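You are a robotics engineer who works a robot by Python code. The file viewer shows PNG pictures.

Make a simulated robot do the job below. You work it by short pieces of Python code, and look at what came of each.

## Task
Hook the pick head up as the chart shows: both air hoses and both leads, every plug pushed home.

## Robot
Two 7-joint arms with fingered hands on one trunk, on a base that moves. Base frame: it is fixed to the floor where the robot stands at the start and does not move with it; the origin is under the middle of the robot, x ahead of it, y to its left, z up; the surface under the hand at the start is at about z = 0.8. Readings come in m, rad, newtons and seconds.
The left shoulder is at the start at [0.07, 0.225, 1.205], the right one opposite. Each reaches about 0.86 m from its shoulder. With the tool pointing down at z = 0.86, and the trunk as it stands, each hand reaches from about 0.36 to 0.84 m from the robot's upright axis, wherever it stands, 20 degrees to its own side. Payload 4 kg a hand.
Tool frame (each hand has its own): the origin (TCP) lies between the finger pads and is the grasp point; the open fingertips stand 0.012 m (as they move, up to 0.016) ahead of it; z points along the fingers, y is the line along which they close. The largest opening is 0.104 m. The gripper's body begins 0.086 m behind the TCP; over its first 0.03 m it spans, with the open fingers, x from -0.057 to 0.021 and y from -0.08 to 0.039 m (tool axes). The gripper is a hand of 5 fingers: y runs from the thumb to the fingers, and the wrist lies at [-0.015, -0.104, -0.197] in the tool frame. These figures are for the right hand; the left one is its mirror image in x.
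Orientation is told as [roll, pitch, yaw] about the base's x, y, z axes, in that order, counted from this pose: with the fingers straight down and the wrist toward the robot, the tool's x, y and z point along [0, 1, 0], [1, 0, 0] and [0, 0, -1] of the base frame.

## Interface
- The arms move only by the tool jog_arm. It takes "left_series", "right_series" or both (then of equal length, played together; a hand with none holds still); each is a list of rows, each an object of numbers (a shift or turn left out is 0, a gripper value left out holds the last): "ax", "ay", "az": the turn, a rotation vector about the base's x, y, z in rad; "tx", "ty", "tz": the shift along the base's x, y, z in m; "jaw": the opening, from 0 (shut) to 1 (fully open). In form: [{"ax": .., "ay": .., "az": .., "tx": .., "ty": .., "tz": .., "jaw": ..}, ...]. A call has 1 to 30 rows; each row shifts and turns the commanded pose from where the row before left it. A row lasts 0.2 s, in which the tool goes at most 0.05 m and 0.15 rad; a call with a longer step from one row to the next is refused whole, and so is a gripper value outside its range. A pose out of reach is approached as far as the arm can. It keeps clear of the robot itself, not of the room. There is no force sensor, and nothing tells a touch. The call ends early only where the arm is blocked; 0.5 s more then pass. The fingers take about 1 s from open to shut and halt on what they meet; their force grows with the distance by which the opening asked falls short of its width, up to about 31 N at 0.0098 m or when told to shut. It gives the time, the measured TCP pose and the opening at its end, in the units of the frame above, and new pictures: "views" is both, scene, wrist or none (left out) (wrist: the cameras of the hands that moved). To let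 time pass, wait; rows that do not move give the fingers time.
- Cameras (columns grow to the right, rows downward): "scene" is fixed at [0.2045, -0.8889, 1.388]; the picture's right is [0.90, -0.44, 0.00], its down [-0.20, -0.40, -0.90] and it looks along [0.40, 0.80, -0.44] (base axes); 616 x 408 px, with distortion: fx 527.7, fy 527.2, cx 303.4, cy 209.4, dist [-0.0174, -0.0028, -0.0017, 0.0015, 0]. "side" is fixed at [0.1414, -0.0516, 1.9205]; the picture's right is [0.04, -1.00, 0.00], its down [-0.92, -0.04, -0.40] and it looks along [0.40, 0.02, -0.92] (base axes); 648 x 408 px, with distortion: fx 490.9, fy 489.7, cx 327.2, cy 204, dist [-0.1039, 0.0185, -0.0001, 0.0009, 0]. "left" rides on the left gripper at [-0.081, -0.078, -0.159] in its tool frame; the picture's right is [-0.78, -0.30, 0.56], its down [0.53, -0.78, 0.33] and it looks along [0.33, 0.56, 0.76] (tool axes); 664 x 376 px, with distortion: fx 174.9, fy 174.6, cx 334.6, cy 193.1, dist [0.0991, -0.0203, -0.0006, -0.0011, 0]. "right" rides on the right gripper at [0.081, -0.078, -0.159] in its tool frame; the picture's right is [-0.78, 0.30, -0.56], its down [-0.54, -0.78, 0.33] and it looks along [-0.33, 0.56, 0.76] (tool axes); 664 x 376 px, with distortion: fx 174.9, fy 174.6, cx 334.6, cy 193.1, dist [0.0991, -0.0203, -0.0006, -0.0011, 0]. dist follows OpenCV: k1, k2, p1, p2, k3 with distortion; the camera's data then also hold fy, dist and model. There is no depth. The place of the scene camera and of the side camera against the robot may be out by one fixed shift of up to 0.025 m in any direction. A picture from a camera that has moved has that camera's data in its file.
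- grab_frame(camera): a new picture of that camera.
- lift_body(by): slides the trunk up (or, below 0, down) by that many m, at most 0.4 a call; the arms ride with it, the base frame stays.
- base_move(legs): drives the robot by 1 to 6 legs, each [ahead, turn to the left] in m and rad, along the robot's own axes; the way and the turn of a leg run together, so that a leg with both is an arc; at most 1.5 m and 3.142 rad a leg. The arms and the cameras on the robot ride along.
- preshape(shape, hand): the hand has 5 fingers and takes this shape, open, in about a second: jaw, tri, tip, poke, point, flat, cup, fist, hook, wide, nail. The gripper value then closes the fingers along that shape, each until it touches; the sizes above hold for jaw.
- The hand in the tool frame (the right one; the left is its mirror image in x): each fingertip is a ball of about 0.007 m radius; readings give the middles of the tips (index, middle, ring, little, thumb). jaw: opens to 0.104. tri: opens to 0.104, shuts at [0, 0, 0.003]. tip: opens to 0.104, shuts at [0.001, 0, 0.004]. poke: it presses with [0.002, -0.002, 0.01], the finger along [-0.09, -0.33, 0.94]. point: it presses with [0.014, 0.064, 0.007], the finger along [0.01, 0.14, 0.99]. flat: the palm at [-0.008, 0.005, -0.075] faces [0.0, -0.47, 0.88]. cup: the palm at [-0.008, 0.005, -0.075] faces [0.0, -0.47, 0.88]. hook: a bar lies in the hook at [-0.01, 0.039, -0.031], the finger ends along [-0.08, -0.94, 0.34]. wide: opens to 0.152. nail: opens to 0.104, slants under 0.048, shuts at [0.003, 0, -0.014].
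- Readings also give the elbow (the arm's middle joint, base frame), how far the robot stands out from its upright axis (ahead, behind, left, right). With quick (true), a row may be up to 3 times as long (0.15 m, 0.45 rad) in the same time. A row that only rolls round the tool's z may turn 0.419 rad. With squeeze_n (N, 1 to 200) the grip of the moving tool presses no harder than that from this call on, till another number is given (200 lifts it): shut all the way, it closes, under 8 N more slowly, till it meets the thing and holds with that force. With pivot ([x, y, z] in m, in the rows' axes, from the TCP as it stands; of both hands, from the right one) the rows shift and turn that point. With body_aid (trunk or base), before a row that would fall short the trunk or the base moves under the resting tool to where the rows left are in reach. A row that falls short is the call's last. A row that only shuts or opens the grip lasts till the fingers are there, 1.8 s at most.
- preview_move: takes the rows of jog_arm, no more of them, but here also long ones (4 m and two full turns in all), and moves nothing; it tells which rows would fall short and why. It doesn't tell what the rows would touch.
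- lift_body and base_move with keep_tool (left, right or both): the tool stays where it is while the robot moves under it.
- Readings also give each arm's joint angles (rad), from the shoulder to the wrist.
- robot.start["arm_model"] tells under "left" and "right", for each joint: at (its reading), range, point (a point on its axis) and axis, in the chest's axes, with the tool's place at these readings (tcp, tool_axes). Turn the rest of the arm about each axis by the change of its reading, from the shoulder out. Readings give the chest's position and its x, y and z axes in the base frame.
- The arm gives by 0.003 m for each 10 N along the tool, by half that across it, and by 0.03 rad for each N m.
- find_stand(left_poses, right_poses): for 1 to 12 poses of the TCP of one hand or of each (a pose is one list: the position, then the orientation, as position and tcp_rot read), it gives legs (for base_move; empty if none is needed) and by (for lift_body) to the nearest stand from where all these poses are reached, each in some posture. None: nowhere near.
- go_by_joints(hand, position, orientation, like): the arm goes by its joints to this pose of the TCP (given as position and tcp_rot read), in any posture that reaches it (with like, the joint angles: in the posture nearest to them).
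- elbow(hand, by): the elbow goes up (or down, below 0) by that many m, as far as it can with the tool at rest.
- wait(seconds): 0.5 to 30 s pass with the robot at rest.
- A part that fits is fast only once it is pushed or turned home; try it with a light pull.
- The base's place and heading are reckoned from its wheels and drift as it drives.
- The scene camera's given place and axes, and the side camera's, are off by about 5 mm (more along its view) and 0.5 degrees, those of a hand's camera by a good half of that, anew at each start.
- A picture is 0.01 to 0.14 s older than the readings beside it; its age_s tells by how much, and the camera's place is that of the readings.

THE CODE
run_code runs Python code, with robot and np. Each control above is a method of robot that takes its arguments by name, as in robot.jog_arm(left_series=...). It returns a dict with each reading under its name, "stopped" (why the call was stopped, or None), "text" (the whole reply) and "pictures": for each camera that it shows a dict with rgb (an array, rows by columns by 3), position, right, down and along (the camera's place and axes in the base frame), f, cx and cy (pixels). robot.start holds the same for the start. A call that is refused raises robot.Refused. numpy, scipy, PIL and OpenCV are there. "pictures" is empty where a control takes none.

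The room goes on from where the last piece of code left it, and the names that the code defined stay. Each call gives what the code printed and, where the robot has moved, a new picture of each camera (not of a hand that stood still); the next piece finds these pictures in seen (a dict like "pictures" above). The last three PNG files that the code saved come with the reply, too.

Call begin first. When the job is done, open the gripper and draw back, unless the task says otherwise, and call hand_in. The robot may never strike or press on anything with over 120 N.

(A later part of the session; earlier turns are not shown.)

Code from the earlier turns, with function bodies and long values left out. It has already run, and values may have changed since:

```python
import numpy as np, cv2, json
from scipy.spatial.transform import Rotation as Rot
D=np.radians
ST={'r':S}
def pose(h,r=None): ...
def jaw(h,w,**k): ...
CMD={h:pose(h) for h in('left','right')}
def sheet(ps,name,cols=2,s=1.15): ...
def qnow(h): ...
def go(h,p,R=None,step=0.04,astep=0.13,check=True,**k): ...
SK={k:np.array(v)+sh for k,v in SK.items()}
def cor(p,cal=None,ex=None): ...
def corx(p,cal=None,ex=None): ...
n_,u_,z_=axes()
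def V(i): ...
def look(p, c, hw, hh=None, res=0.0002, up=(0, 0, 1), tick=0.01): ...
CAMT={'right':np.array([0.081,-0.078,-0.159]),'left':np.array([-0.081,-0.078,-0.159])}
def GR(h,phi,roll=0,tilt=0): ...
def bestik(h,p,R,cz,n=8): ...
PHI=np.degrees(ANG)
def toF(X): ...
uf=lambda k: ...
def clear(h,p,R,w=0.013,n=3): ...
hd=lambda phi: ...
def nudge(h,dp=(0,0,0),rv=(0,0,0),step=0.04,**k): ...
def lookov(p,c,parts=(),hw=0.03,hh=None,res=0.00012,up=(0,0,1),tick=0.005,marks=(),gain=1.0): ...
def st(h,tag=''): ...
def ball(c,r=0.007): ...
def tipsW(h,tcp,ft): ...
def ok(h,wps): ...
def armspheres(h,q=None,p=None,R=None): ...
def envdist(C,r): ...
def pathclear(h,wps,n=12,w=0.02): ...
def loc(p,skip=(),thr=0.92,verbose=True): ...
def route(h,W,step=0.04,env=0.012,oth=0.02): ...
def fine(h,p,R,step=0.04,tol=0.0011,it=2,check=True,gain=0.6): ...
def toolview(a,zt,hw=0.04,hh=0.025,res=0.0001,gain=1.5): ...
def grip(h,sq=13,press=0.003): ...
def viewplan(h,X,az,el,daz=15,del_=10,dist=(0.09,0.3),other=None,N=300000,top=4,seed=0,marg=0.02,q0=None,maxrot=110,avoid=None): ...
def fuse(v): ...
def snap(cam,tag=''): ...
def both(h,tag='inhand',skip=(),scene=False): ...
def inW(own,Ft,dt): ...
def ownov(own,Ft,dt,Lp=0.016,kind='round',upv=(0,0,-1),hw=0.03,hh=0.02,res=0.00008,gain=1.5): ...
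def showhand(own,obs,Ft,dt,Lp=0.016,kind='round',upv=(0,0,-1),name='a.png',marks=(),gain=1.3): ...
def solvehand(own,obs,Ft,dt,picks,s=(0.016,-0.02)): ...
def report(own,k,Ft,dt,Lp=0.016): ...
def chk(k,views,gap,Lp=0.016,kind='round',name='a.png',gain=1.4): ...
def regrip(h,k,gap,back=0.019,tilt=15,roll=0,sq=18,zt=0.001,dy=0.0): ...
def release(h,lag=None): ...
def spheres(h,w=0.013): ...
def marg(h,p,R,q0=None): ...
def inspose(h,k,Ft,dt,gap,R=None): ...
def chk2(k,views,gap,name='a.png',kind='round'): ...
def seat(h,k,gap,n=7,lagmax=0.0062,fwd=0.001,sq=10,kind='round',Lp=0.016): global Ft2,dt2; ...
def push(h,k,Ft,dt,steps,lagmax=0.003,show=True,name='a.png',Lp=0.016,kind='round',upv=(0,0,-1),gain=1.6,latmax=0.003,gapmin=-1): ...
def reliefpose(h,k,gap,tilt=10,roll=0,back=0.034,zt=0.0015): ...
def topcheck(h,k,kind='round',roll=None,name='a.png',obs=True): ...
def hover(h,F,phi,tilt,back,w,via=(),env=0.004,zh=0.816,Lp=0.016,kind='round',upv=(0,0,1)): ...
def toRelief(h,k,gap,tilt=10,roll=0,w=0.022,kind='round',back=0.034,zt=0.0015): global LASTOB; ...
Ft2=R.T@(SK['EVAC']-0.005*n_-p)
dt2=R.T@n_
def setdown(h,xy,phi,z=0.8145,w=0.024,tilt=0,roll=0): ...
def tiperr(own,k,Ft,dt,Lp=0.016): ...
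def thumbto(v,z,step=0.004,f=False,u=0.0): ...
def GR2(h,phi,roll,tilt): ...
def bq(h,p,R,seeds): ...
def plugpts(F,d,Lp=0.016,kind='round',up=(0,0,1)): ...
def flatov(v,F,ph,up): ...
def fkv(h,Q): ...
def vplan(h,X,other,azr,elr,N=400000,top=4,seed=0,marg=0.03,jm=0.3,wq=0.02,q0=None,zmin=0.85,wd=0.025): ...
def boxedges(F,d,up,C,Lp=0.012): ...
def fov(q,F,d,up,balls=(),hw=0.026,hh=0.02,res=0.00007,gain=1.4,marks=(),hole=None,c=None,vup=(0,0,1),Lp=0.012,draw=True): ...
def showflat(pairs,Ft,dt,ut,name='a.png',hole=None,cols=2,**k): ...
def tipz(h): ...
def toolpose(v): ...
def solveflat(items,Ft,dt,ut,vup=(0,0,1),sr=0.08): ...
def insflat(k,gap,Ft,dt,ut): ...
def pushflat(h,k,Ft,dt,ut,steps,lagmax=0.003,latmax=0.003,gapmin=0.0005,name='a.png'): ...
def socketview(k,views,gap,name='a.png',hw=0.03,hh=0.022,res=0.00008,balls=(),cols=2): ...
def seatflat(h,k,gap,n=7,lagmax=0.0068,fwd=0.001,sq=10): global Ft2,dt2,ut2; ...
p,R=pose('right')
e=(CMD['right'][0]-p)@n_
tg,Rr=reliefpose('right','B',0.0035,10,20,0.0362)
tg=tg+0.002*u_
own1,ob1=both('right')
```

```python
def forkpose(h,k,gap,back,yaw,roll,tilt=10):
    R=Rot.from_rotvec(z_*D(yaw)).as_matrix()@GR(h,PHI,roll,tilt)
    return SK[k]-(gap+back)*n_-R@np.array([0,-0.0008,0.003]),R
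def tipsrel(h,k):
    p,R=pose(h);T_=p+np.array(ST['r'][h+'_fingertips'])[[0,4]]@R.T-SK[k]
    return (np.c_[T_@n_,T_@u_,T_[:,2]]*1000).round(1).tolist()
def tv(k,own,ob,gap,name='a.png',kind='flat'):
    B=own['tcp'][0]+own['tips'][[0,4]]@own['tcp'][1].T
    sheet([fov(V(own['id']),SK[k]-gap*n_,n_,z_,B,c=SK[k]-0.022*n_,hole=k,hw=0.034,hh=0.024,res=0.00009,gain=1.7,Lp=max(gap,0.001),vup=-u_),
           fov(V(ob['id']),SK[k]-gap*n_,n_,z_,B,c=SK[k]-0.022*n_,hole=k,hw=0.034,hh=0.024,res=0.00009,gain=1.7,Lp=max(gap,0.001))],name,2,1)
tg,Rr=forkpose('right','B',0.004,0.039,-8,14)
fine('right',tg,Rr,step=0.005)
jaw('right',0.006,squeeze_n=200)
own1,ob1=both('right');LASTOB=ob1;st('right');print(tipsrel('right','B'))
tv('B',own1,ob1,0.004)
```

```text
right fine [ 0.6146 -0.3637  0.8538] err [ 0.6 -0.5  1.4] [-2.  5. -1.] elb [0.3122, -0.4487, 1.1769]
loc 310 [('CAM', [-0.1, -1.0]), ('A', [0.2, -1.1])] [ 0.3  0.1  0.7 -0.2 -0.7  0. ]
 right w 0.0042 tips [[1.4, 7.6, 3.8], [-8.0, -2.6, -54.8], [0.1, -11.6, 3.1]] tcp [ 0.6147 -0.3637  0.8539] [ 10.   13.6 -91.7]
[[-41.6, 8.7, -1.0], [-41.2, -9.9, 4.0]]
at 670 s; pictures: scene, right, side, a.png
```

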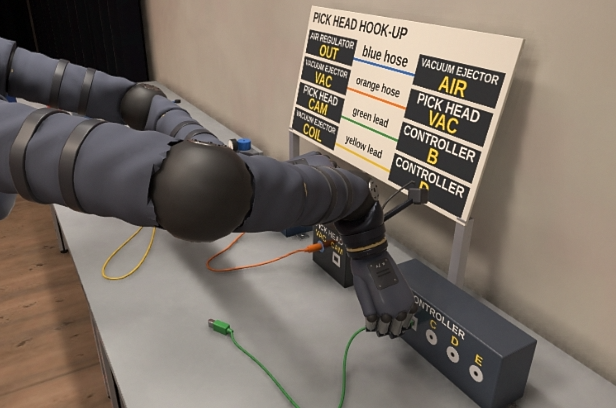

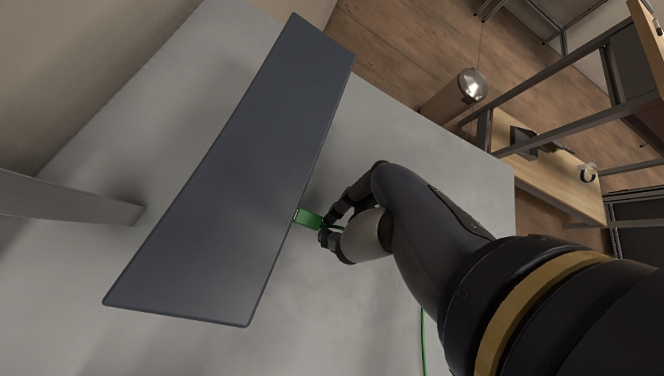

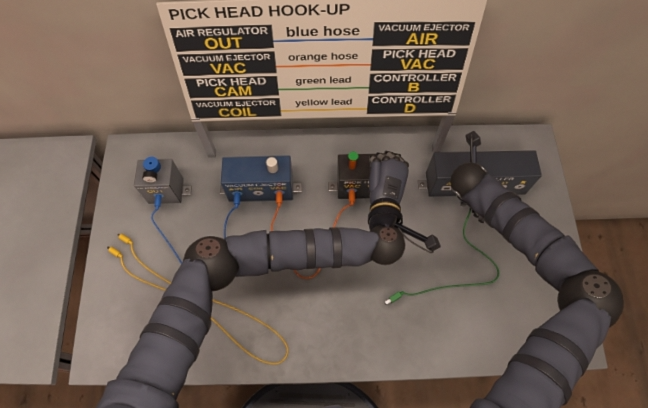

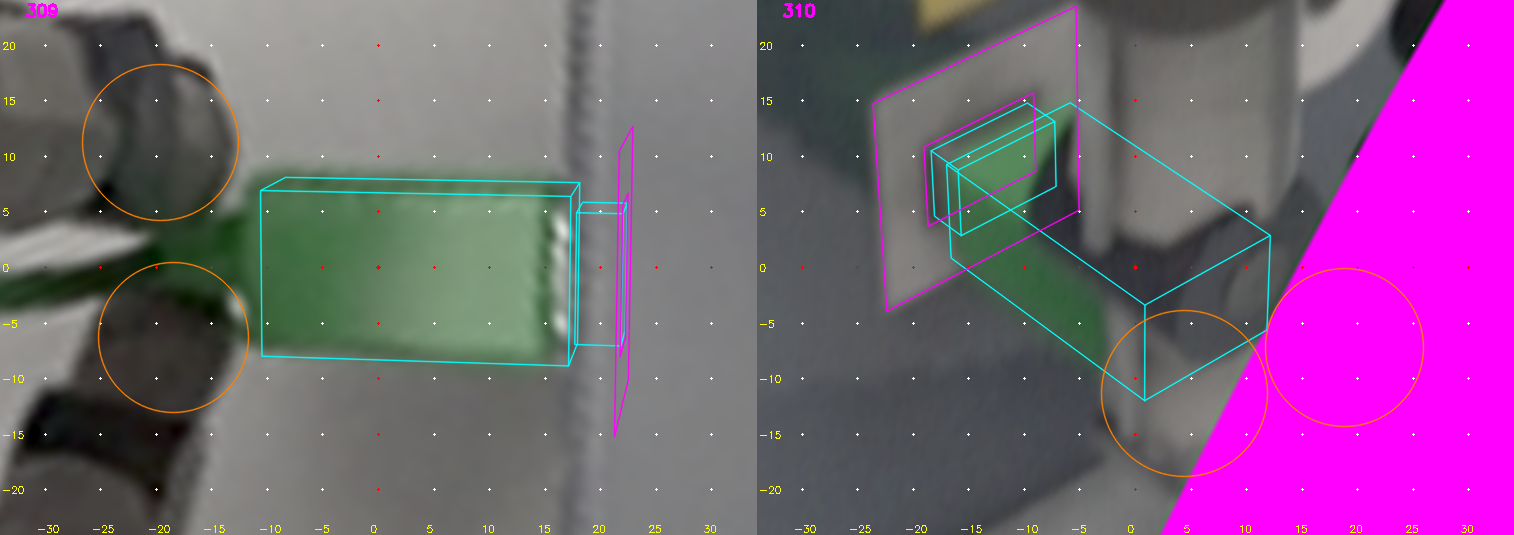

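```python
def forkpush(h,k,steps,gap,lagmax=0.008,name='a.png',kind='flat'):
    ims=[]
    for s_ in steps:
        nudge(h,np.array(s_) if np.ndim(s_) else s_*n_,step=0.003)
        p,R=pose(h);e=CMD[h][0]-p;lag=e@n_
        print('tips',tipsrel(h,k),'lag %.1f r %.1f u %.1f'%(lag*1000,e@u_*1000,e[2]*1000),'rot',(Rot.from_matrix(R@CMD[h][1].T).as_rotvec()*1000).round(),'w',ST['r'][h+'_grip_width'])
        o=snap(h,'push');ob=snap(LASTOB['cam'],'push');ob2=dict(V(LASTOB['id']));ob2['rgb']=ob['rgb'];ob2['id']=ob['id']
        if kind=='flat':
            ims.append(np.vstack([fov(q,SK[k]-gap*n_,n_,z_,c=SK[k]-0.02*n_,hole=k,hw=0.028,hh=0.019,res=0.00014,gain=1.7,Lp=max(gap,0.001),vup=vu) for q,vu in((cor(o),-u_),(ob2,z_))]))
        else:
            ims.append(np.vstack([lookov(q,SK[k]-0.02*n_,plugpts(SK[k]-gap*n_,n_,max(gap,0.002)),0.028,0.019,0.00014,gain=1.5,up=vu,marks=[SK[k]]) for q,vu in((cor(o),-u_),(ob2,z_))]))
        if lag>lagmax:print('lag stop');break
    sheet(ims[-8:],name,min(4,len(ims)),1)
forkpush('right','B',[0.001*u_-0.0012*z_+0.001*n_]+[0.002]*6,0.004,lagmax=0.008)
```

```text
tips [[-42.3, 8.5, -3.0], [-42.2, -10.5, 2.6]] lag 0.5 r 0.7 u -0.8 rot [-2.  6.  2.] w 0.0028
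tips [[-40.0, 8.2, -4.2], [-39.8, -10.8, 1.4]] lag 0.2 r 1.0 u 0.4 rot [-2.  6.  2.] w 0.0023
tips [[-38.4, 8.6, -2.8], [-39.7, -10.6, 2.3]] lag 0.6 r 0.5 u -1.0 rot [-2.  7. -1.] w 0.0018
tips [[-38.3, 9.8, -4.3], [-39.5, -9.5, 0.8]] lag 2.5 r -0.6 u 0.5 rot [-4.  7. -1.] w 0.0031
tips [[-37.6, 10.1, -4.4], [-38.7, -9.2, 0.7]] lag 3.7 r -0.9 u 0.6 rot [-4.  9. -2.] w 0.0037
tips [[-36.8, 10.5, -5.2], [-39.4, -8.2, 1.7]] lag 5.1 r -0.5 u -0.3 rot [-3. 10. -2.] w 0.0035
tips [[-36.9, 11.5, -7.5], [-39.4, -7.2, -0.7]] lag 7.2 r -1.5 u 2.0 rot [-7. 12. -3.] w 0.0035
at 674 s; pictures: scene, right, side, a.png
```

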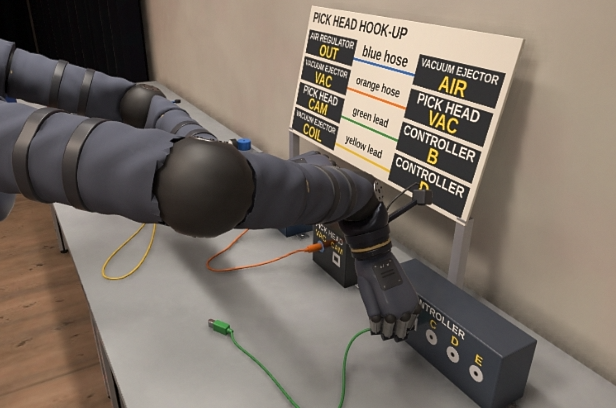

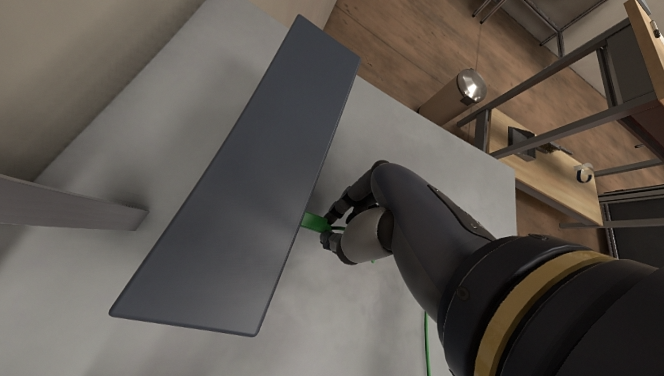

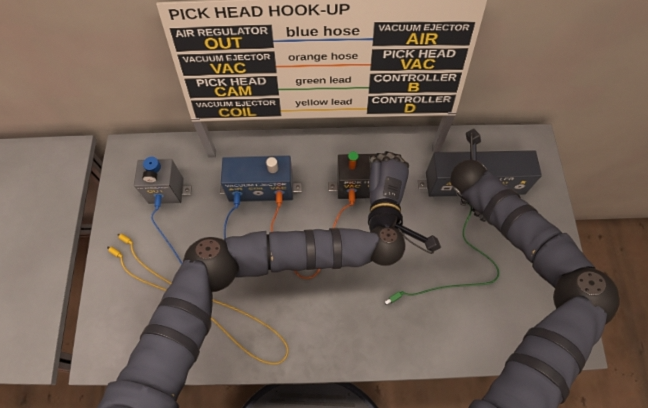

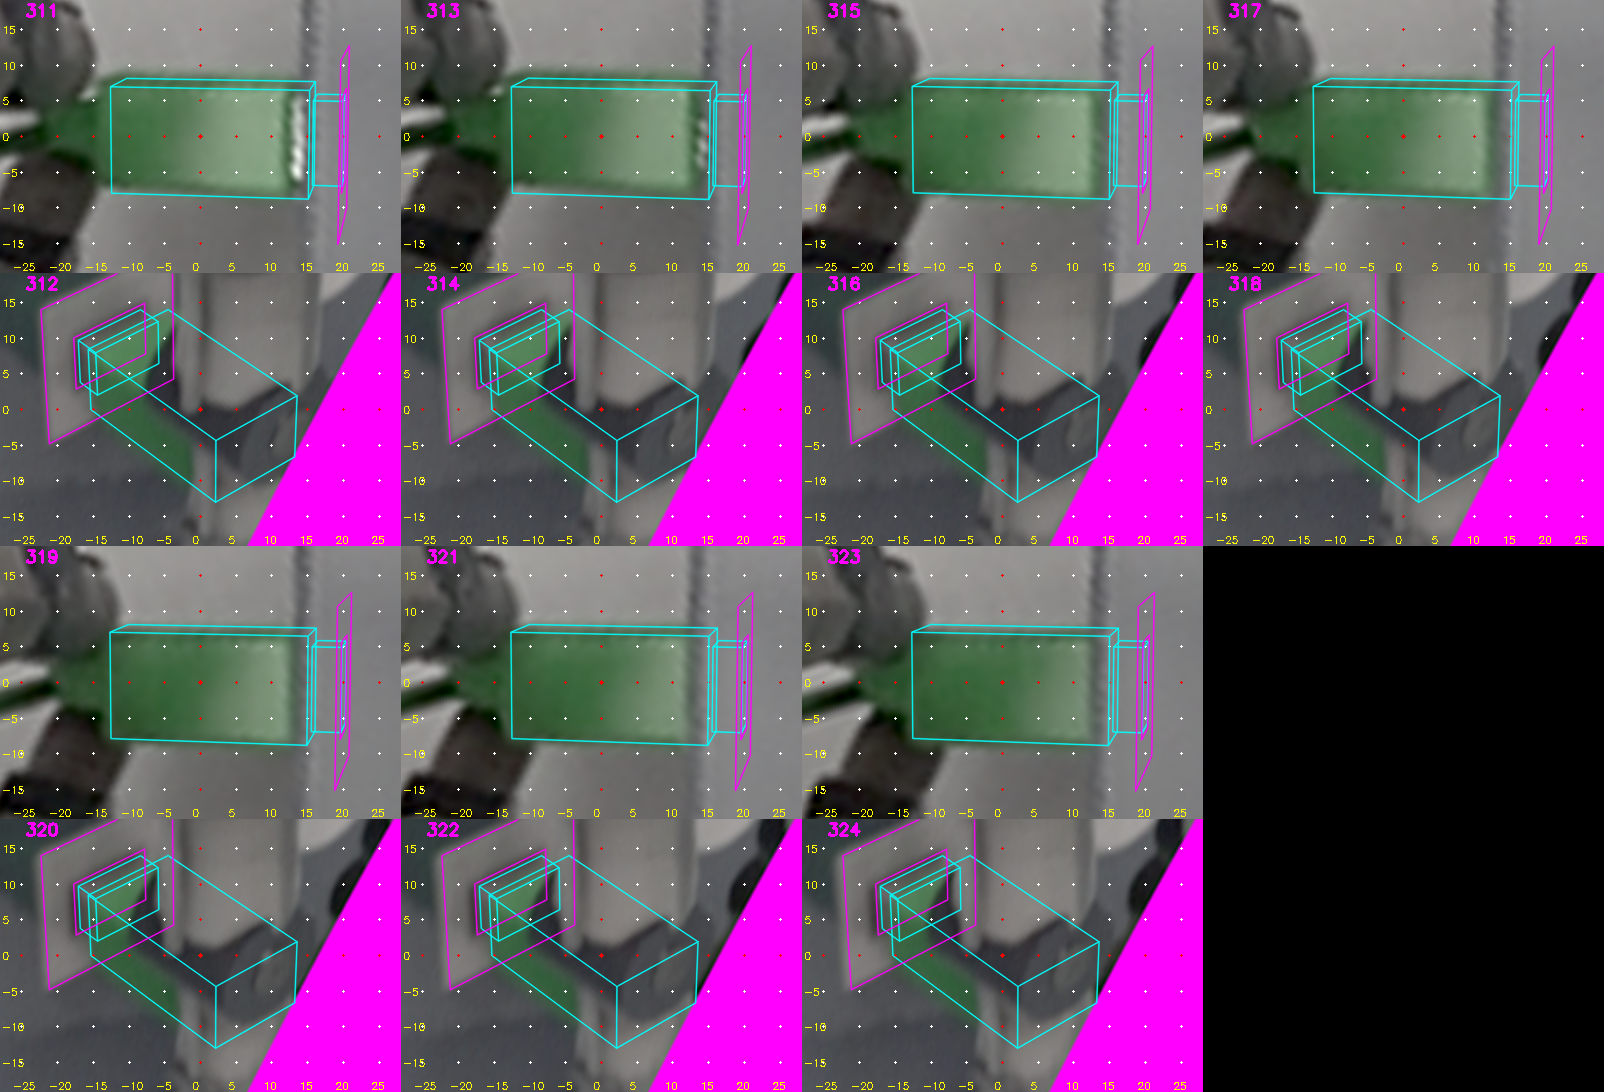

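```python
forkpush('right','B',[0.0012*z_-0.0007*u_]*4+[0.001*z_+0.0005*n_,0.001*n_],0.004,lagmax=0.0085)
```

```text
tips [[-36.9, 11.2, -7.4], [-39.4, -7.5, -0.6]] lag 7.1 r -1.9 u 3.1 rot [-7. 12. -3.] w 0.0035
tips [[-35.6, 12.9, -4.6], [-38.5, -7.0, 1.7]] lag 5.7 r -2.5 u 1.5 rot [-7. 12. -3.] w 0.0051
tips [[-36.0, 11.3, -5.0], [-39.1, -8.2, 1.8]] lag 6.4 r -2.0 u 2.6 rot [-7. 12. -5.] w 0.0038
tips [[-35.7, 11.8, -1.8], [-38.4, -8.9, 5.3]] lag 5.7 r -2.0 u 0.3 rot [-7. 12. -5.] w 0.0037
tips [[-34.4, 11.7, -1.3], [-37.1, -9.0, 5.8]] lag 4.9 r -1.8 u 0.8 rot [-7. 12. -5.] w 0.0037
tips [[-34.4, 11.8, -1.3], [-37.1, -8.9, 5.8]] lag 5.9 r -1.9 u 0.8 rot [-7. 12. -5.] w 0.0037
at 677 s; pictures: scene, right, side, a.png
```

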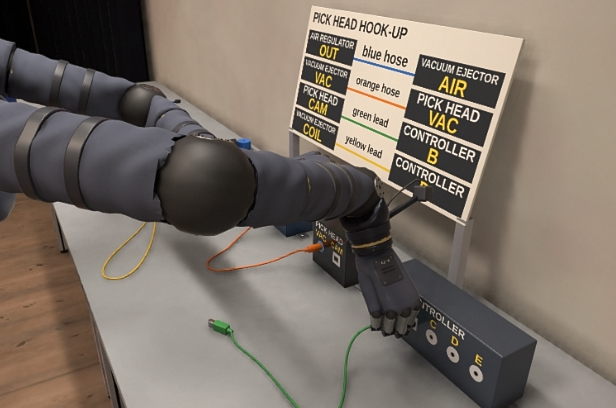

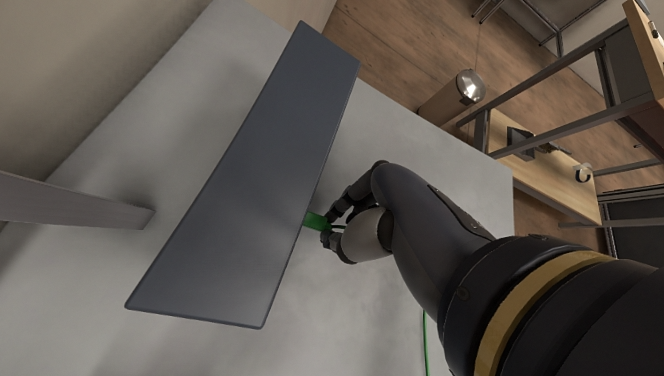

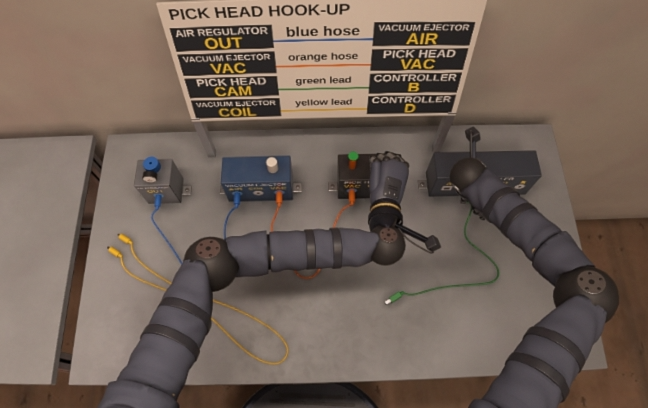

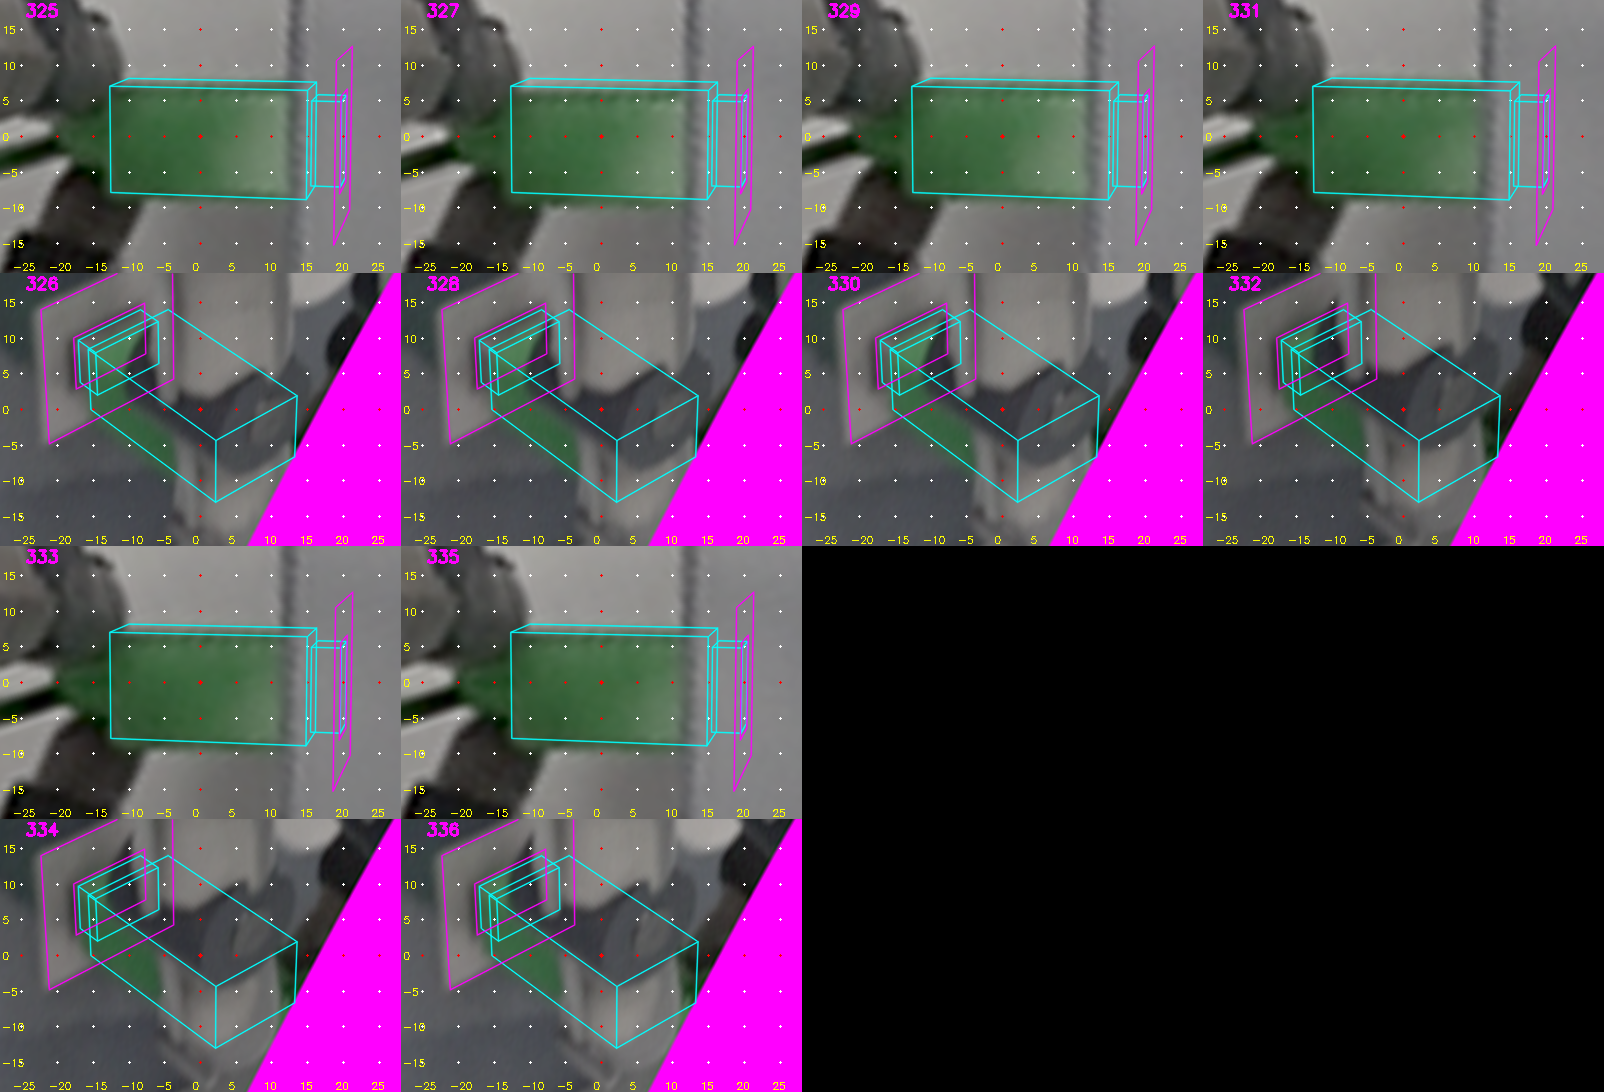

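```python
p,R=pose('right');e=(CMD['right'][0]-p)@n_
nudge('right',-(e+0.005)*n_-0.002*z_+0.002*u_,step=0.004);jaw('right',0.024,squeeze_n=200)
nudge('right',0.02*z_,step=0.008)
R=GR('right',PHI,20,0);camoff=R@CAMT['right']
go('right',SK['B']-(0.004+camoff@n_)*n_+0.03*z_,R,step=0.015)
own1,ob1=both('right');loc(own1,thr=0.85);tv('B',own1,ob1,0.004)
```

```text
right at [ 0.5724 -0.3649  0.8817] [  0.1  19.8 -85.8] err mm [ 0.2 -0.2  2. ] mrad [-4. -1.  4.] elb [0.2909, -0.4703, 1.1947] w 0.0226
loc 338 [('CAM', [0.2, -0.8]), ('C', [0.7, -0.5]), ('A', [0.5, -0.6])] [ 0.2  0.2  0.5  1.  -0.5  0.1]
loc 337 [] [0. 0. 0. 0. 0. 0.]
at 682 s; pictures: scene, right, side, a.png
```

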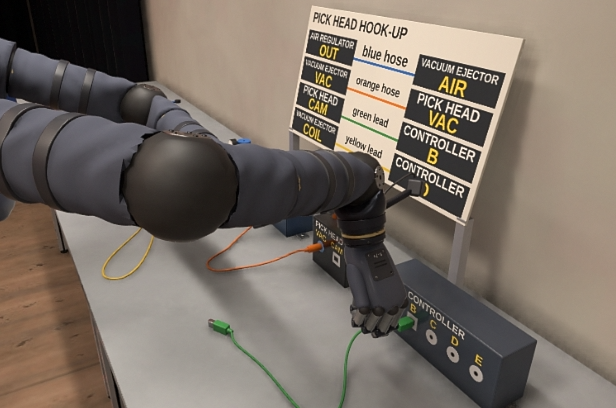

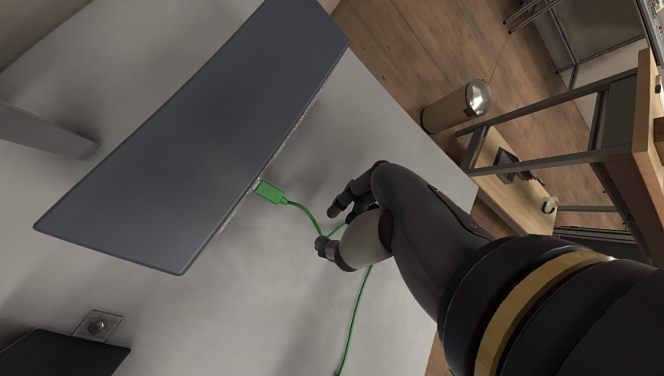

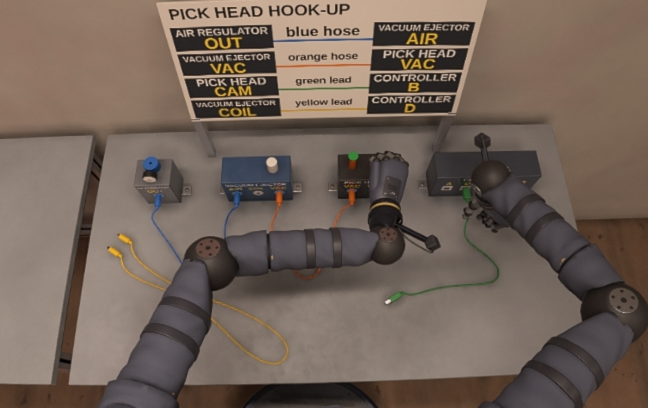

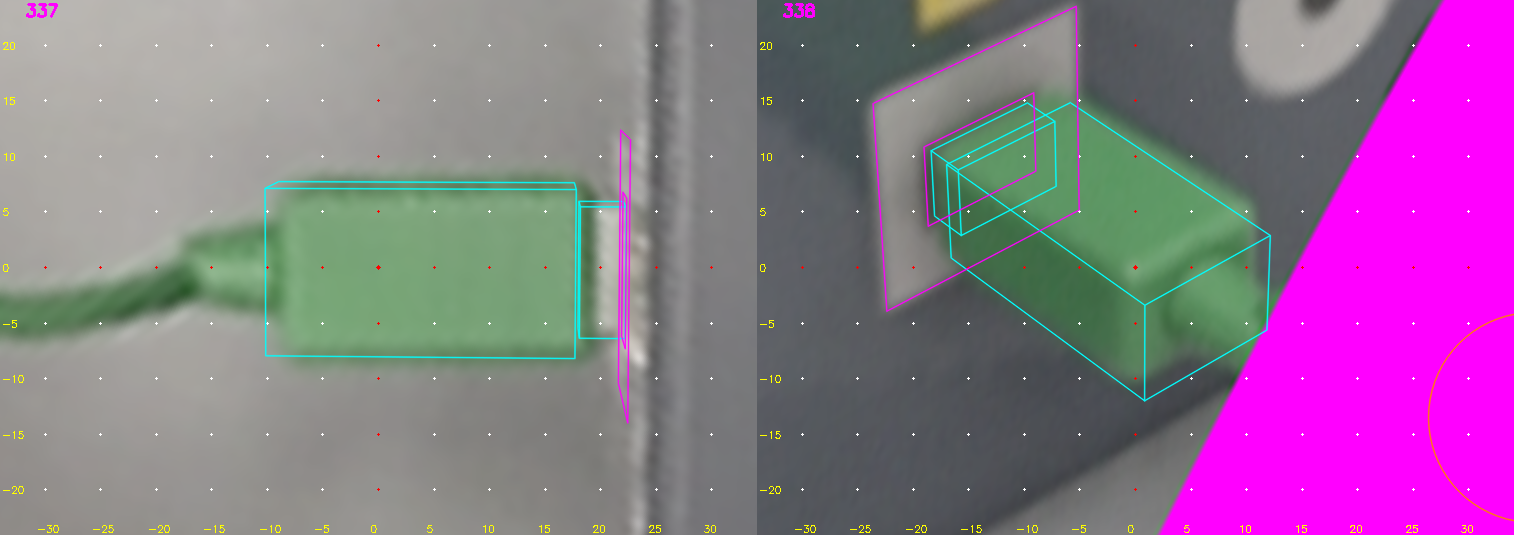

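```python
tg,Rr=forkpose('right','B',0.0023,0.039,-8,3);tg=tg+0.0006*u_
print(ok('right',[(tg+0.025*z_,Rr),(tg,Rr),(tg+0.012*n_,Rr)]),pathclear('right',[(tg+0.025*z_,Rr),(tg,Rr),(tg+0.008*n_,Rr)]))
route('right',[(tg+0.025*z_,Rr)],step=0.015,env=0.004)
fine('right',tg,Rr,step=0.008);print(qnow('right'))
jaw('right',0.003,squeeze_n=200)
own1,ob1=both('right');LASTOB=ob1;st('right');print(tipsrel('right','B'))
tv('B',own1,ob1,0.0023)
```

```text
ok (np.float64(0.022), np.float64(0.034))
route right 0.031 0.037 ok
right at [ 0.6135 -0.3618  0.8782] [ 10.1   2.9 -93.3] err mm [-2.2  1.4  0.6] mrad [-2. -2.  5.] elb [0.3304, -0.4319, 1.1884] w 0.0226
right fine [ 0.6156 -0.3639  0.853 ] err [-0.1 -0.7  0.4] [-5.  3. -2.] elb [0.3385, -0.4208, 1.1777]
[ 1.48   0.682 -1.937  1.326  1.058 -1.477  2.494]
loc 340 [('CAM', [0.2, -0.8]), ('A', [0.4, -0.7])] [ 0.2  0.2  0.5  0.3 -0.4 -0. ]
 right w 0.0056 tips [[1.8, 6.0, 3.2], [-9.2, -2.5, -58.8], [-0.1, -9.0, 1.9]] tcp [ 0.6157 -0.3643  0.8532] [  9.9   2.6 -93.7]
[[-40.5, 8.7, 0.4], [-40.6, -6.4, 2.1]]
at 687 s; pictures: scene, right, side, a.png
```

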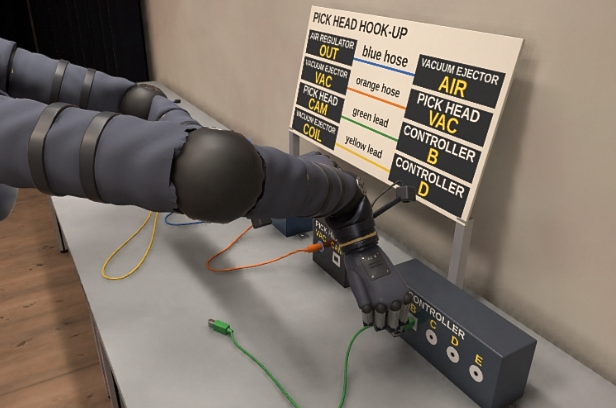

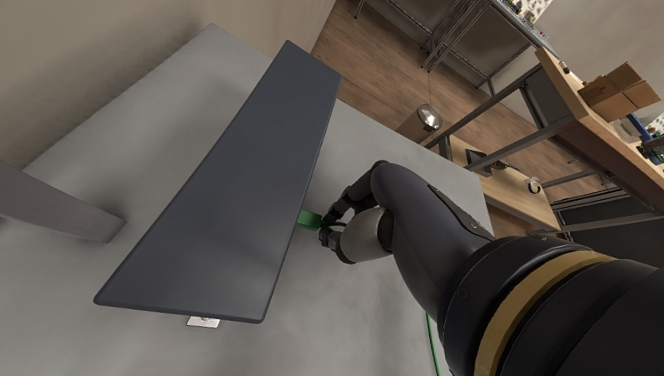

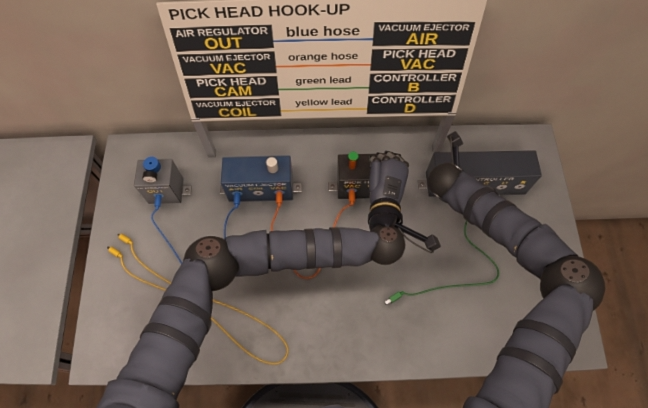

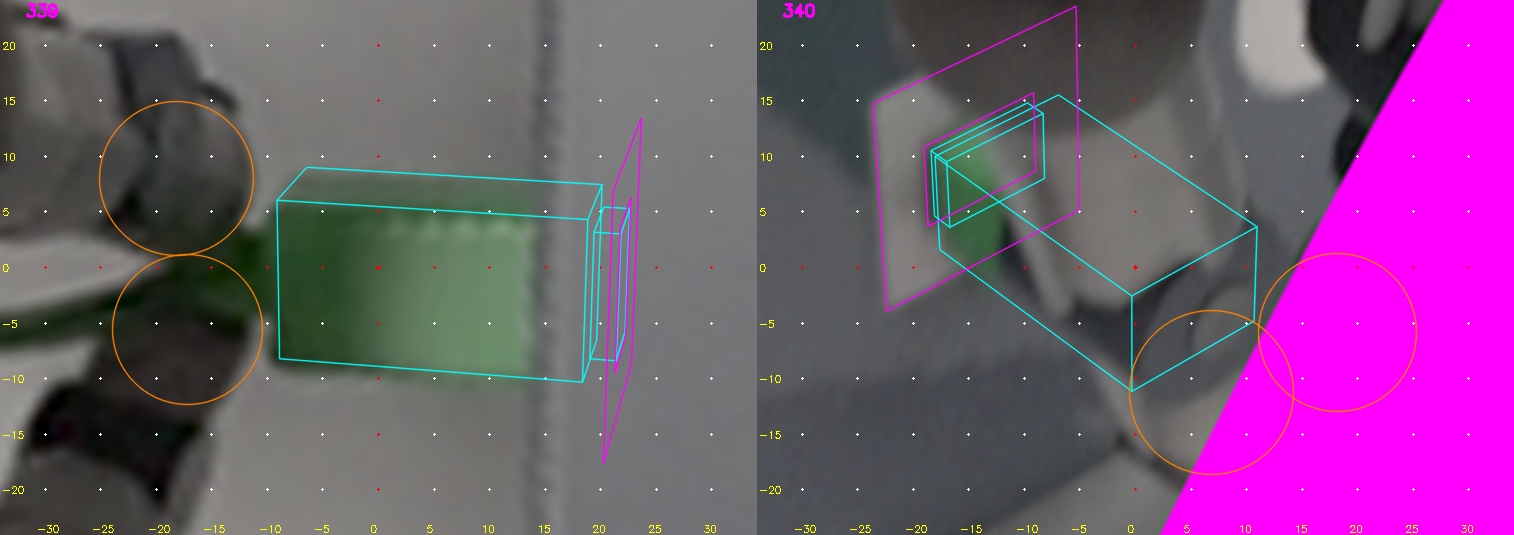

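```python
ff=0.0015*n_+0.0003*z_-0.0003*u_
forkpush('right','B',[0.0005*u_-0.001*z_+0.002*n_,0.0015*n_]+[ff]*6,0.0023,lagmax=0.008)
```

```text
tips [[-39.8, 7.6, -0.6], [-39.9, -7.4, 0.5]] lag 1.3 r 0.5 u -0.6 rot [-5.  3. -4.] w 0.0056
tips [[-38.6, 6.7, -1.3], [-38.7, -8.3, -0.2]] lag 1.7 r 1.4 u 0.1 rot [-7.  4. -2.] w 0.0056
tips [[-37.8, 8.5, 0.2], [-39.5, -7.3, 1.5]] lag 2.4 r -0.7 u -1.1 rot [-8.  6. -5.] w 0.0056
tips [[-38.3, 8.0, -1.2], [-41.4, -7.6, -0.6]] lag 4.4 r -0.5 u 0.6 rot [-8.  6. -5.] w 0.0056
tips [[-36.4, 10.2, 0.0], [-40.2, -6.7, -1.0]] lag 4.6 r -1.7 u 1.3 rot [-8.  6. -5.] w 0.0056
tips [[-34.5, 9.2, -3.2], [-38.6, -7.0, -1.5]] lag 3.6 r -1.7 u 2.0 rot [-8.  7. -6.] w 0.0056
tips [[-33.8, 9.0, -1.7], [-37.4, -5.7, 0.6]] lag 4.4 r -1.9 u 0.8 rot [-8.  9. -6.] w 0.0056
tips [[-35.6, 10.0, -1.0], [-39.7, -6.7, 2.0]] lag 6.4 r -2.3 u 0.5 rot [-8.  9. -8.] w 0.0056
at 691 s; pictures: scene, right, side, a.png
```

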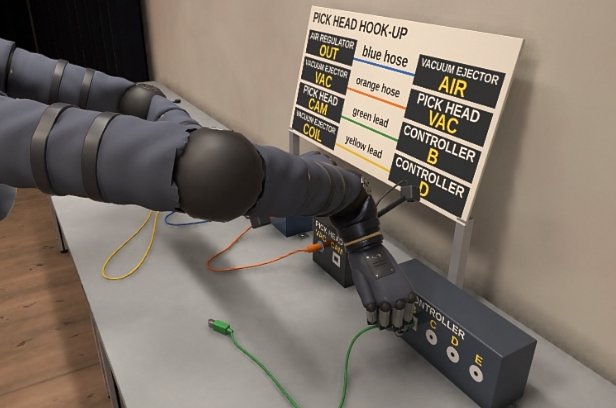

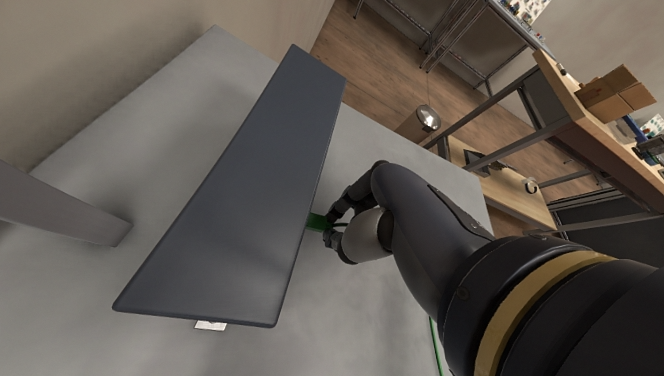

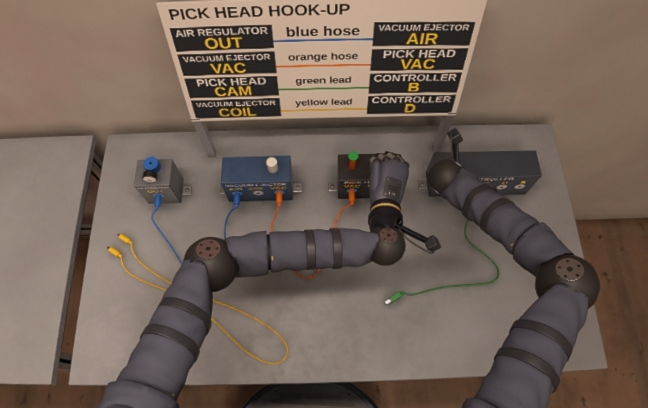

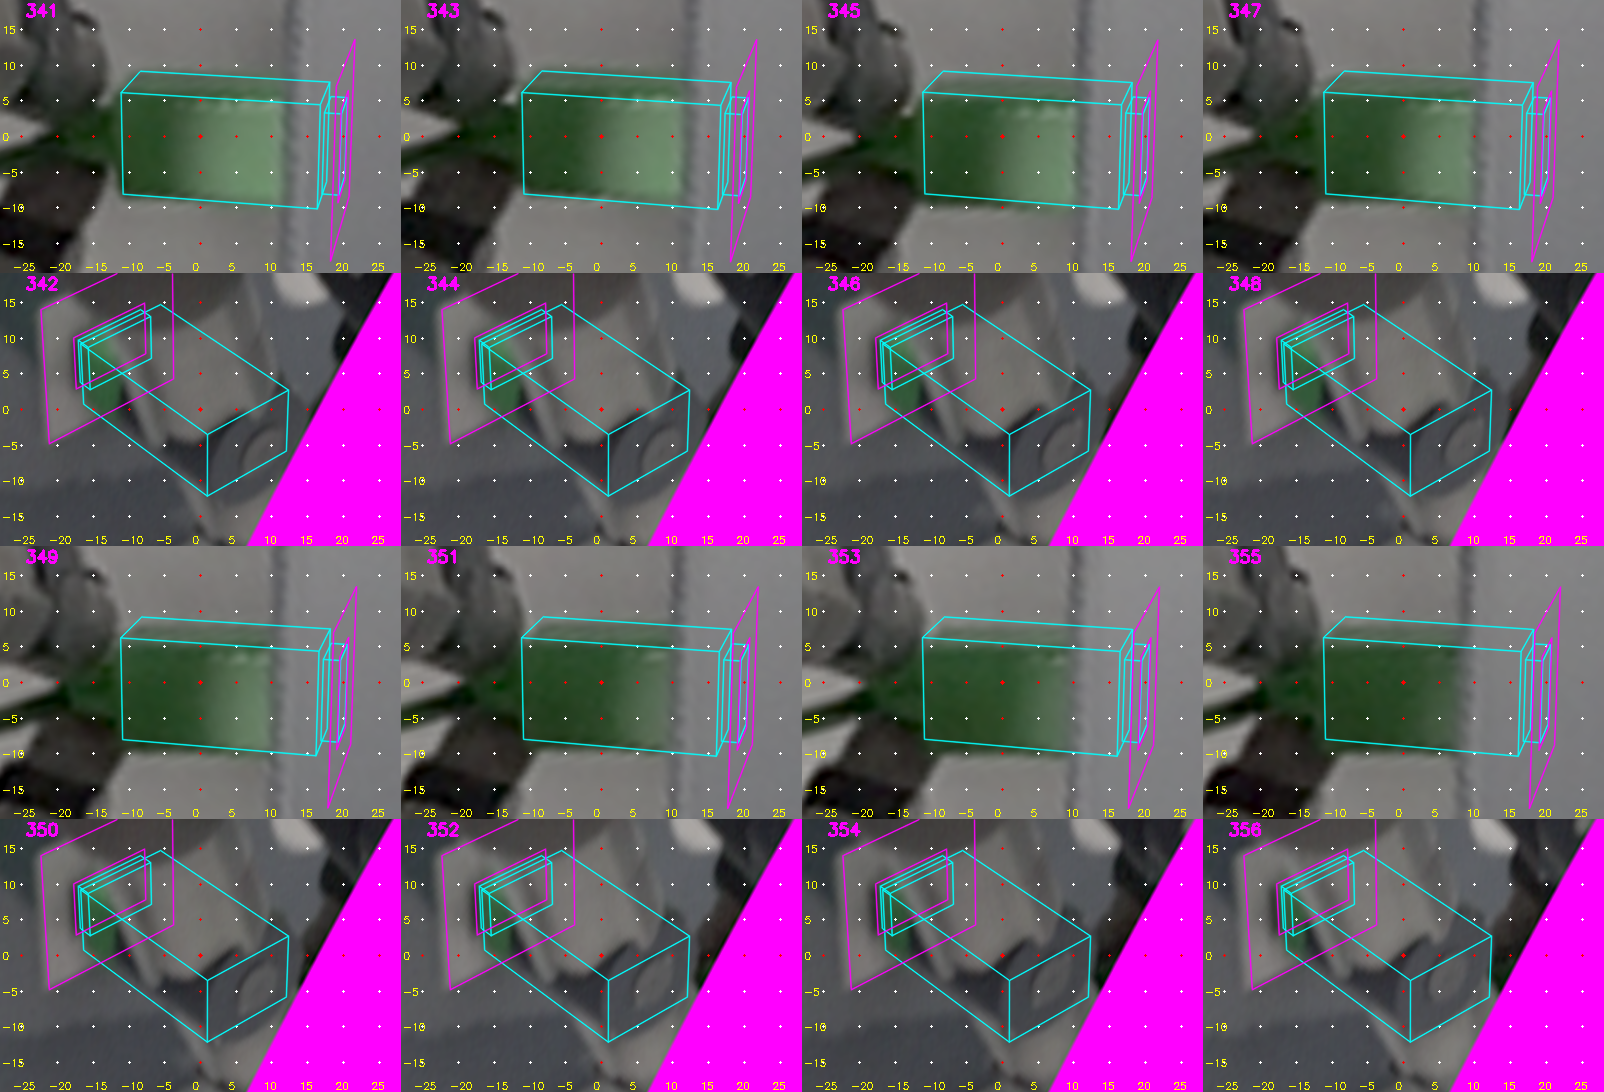

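```python
forkpush('right','B',[0.0015*n_-0.0008*u_],0.0,lagmax=0.009,name='b.png')
def backoff(h):
    p,R=pose(h);e=CMD[h][0]-p
    nudge(h,-e-0.003*n_,step=0.004);jaw(h,0.024,squeeze_n=200)
    nudge(h,0.02*z_-0.002*n_,step=0.008)
def topview(h,k,roll,gap=0.0,dz=0.03):
    global own1,ob1
    R=GR(h,PHI,roll,0);camoff=R@CAMT[h]
    route(h,[(SK[k]-(0.004+camoff@n_)*n_+dz*z_,R)],step=0.015,env=0.004)
    own1,ob1=both(h);loc(own1,thr=0.85);tv(k,own1,ob1,gap)
backoff('right');topview('right','B',20)
```

```text
tips [[-33.9, 8.9, -0.7], [-38.6, -7.6, 2.0]] lag 6.8 r -2.2 u 0.5 rot [-8. 10. -9.] w 0.0056
route right 0.029 0.036 ok
right at [ 0.5726 -0.3658  0.8801] [ -0.   19.7 -86.2] err mm [ 0.4 -1.1  0.4] mrad [-5. -0. -3.] elb [0.292, -0.4693, 1.1925] w 0.0254
loc 360 [('CAM', [-0.4, -0.7]), ('C', [-0.6, -0.3]), ('A', [-0.5, -0.4])] [ 0.1 -0.4  0.6  0.5 -0.1 -1. ]
loc 359 [] [0. 0. 0. 0. 0. 0.]
at 697 s; pictures: scene, right, side, b.png, a.png
```

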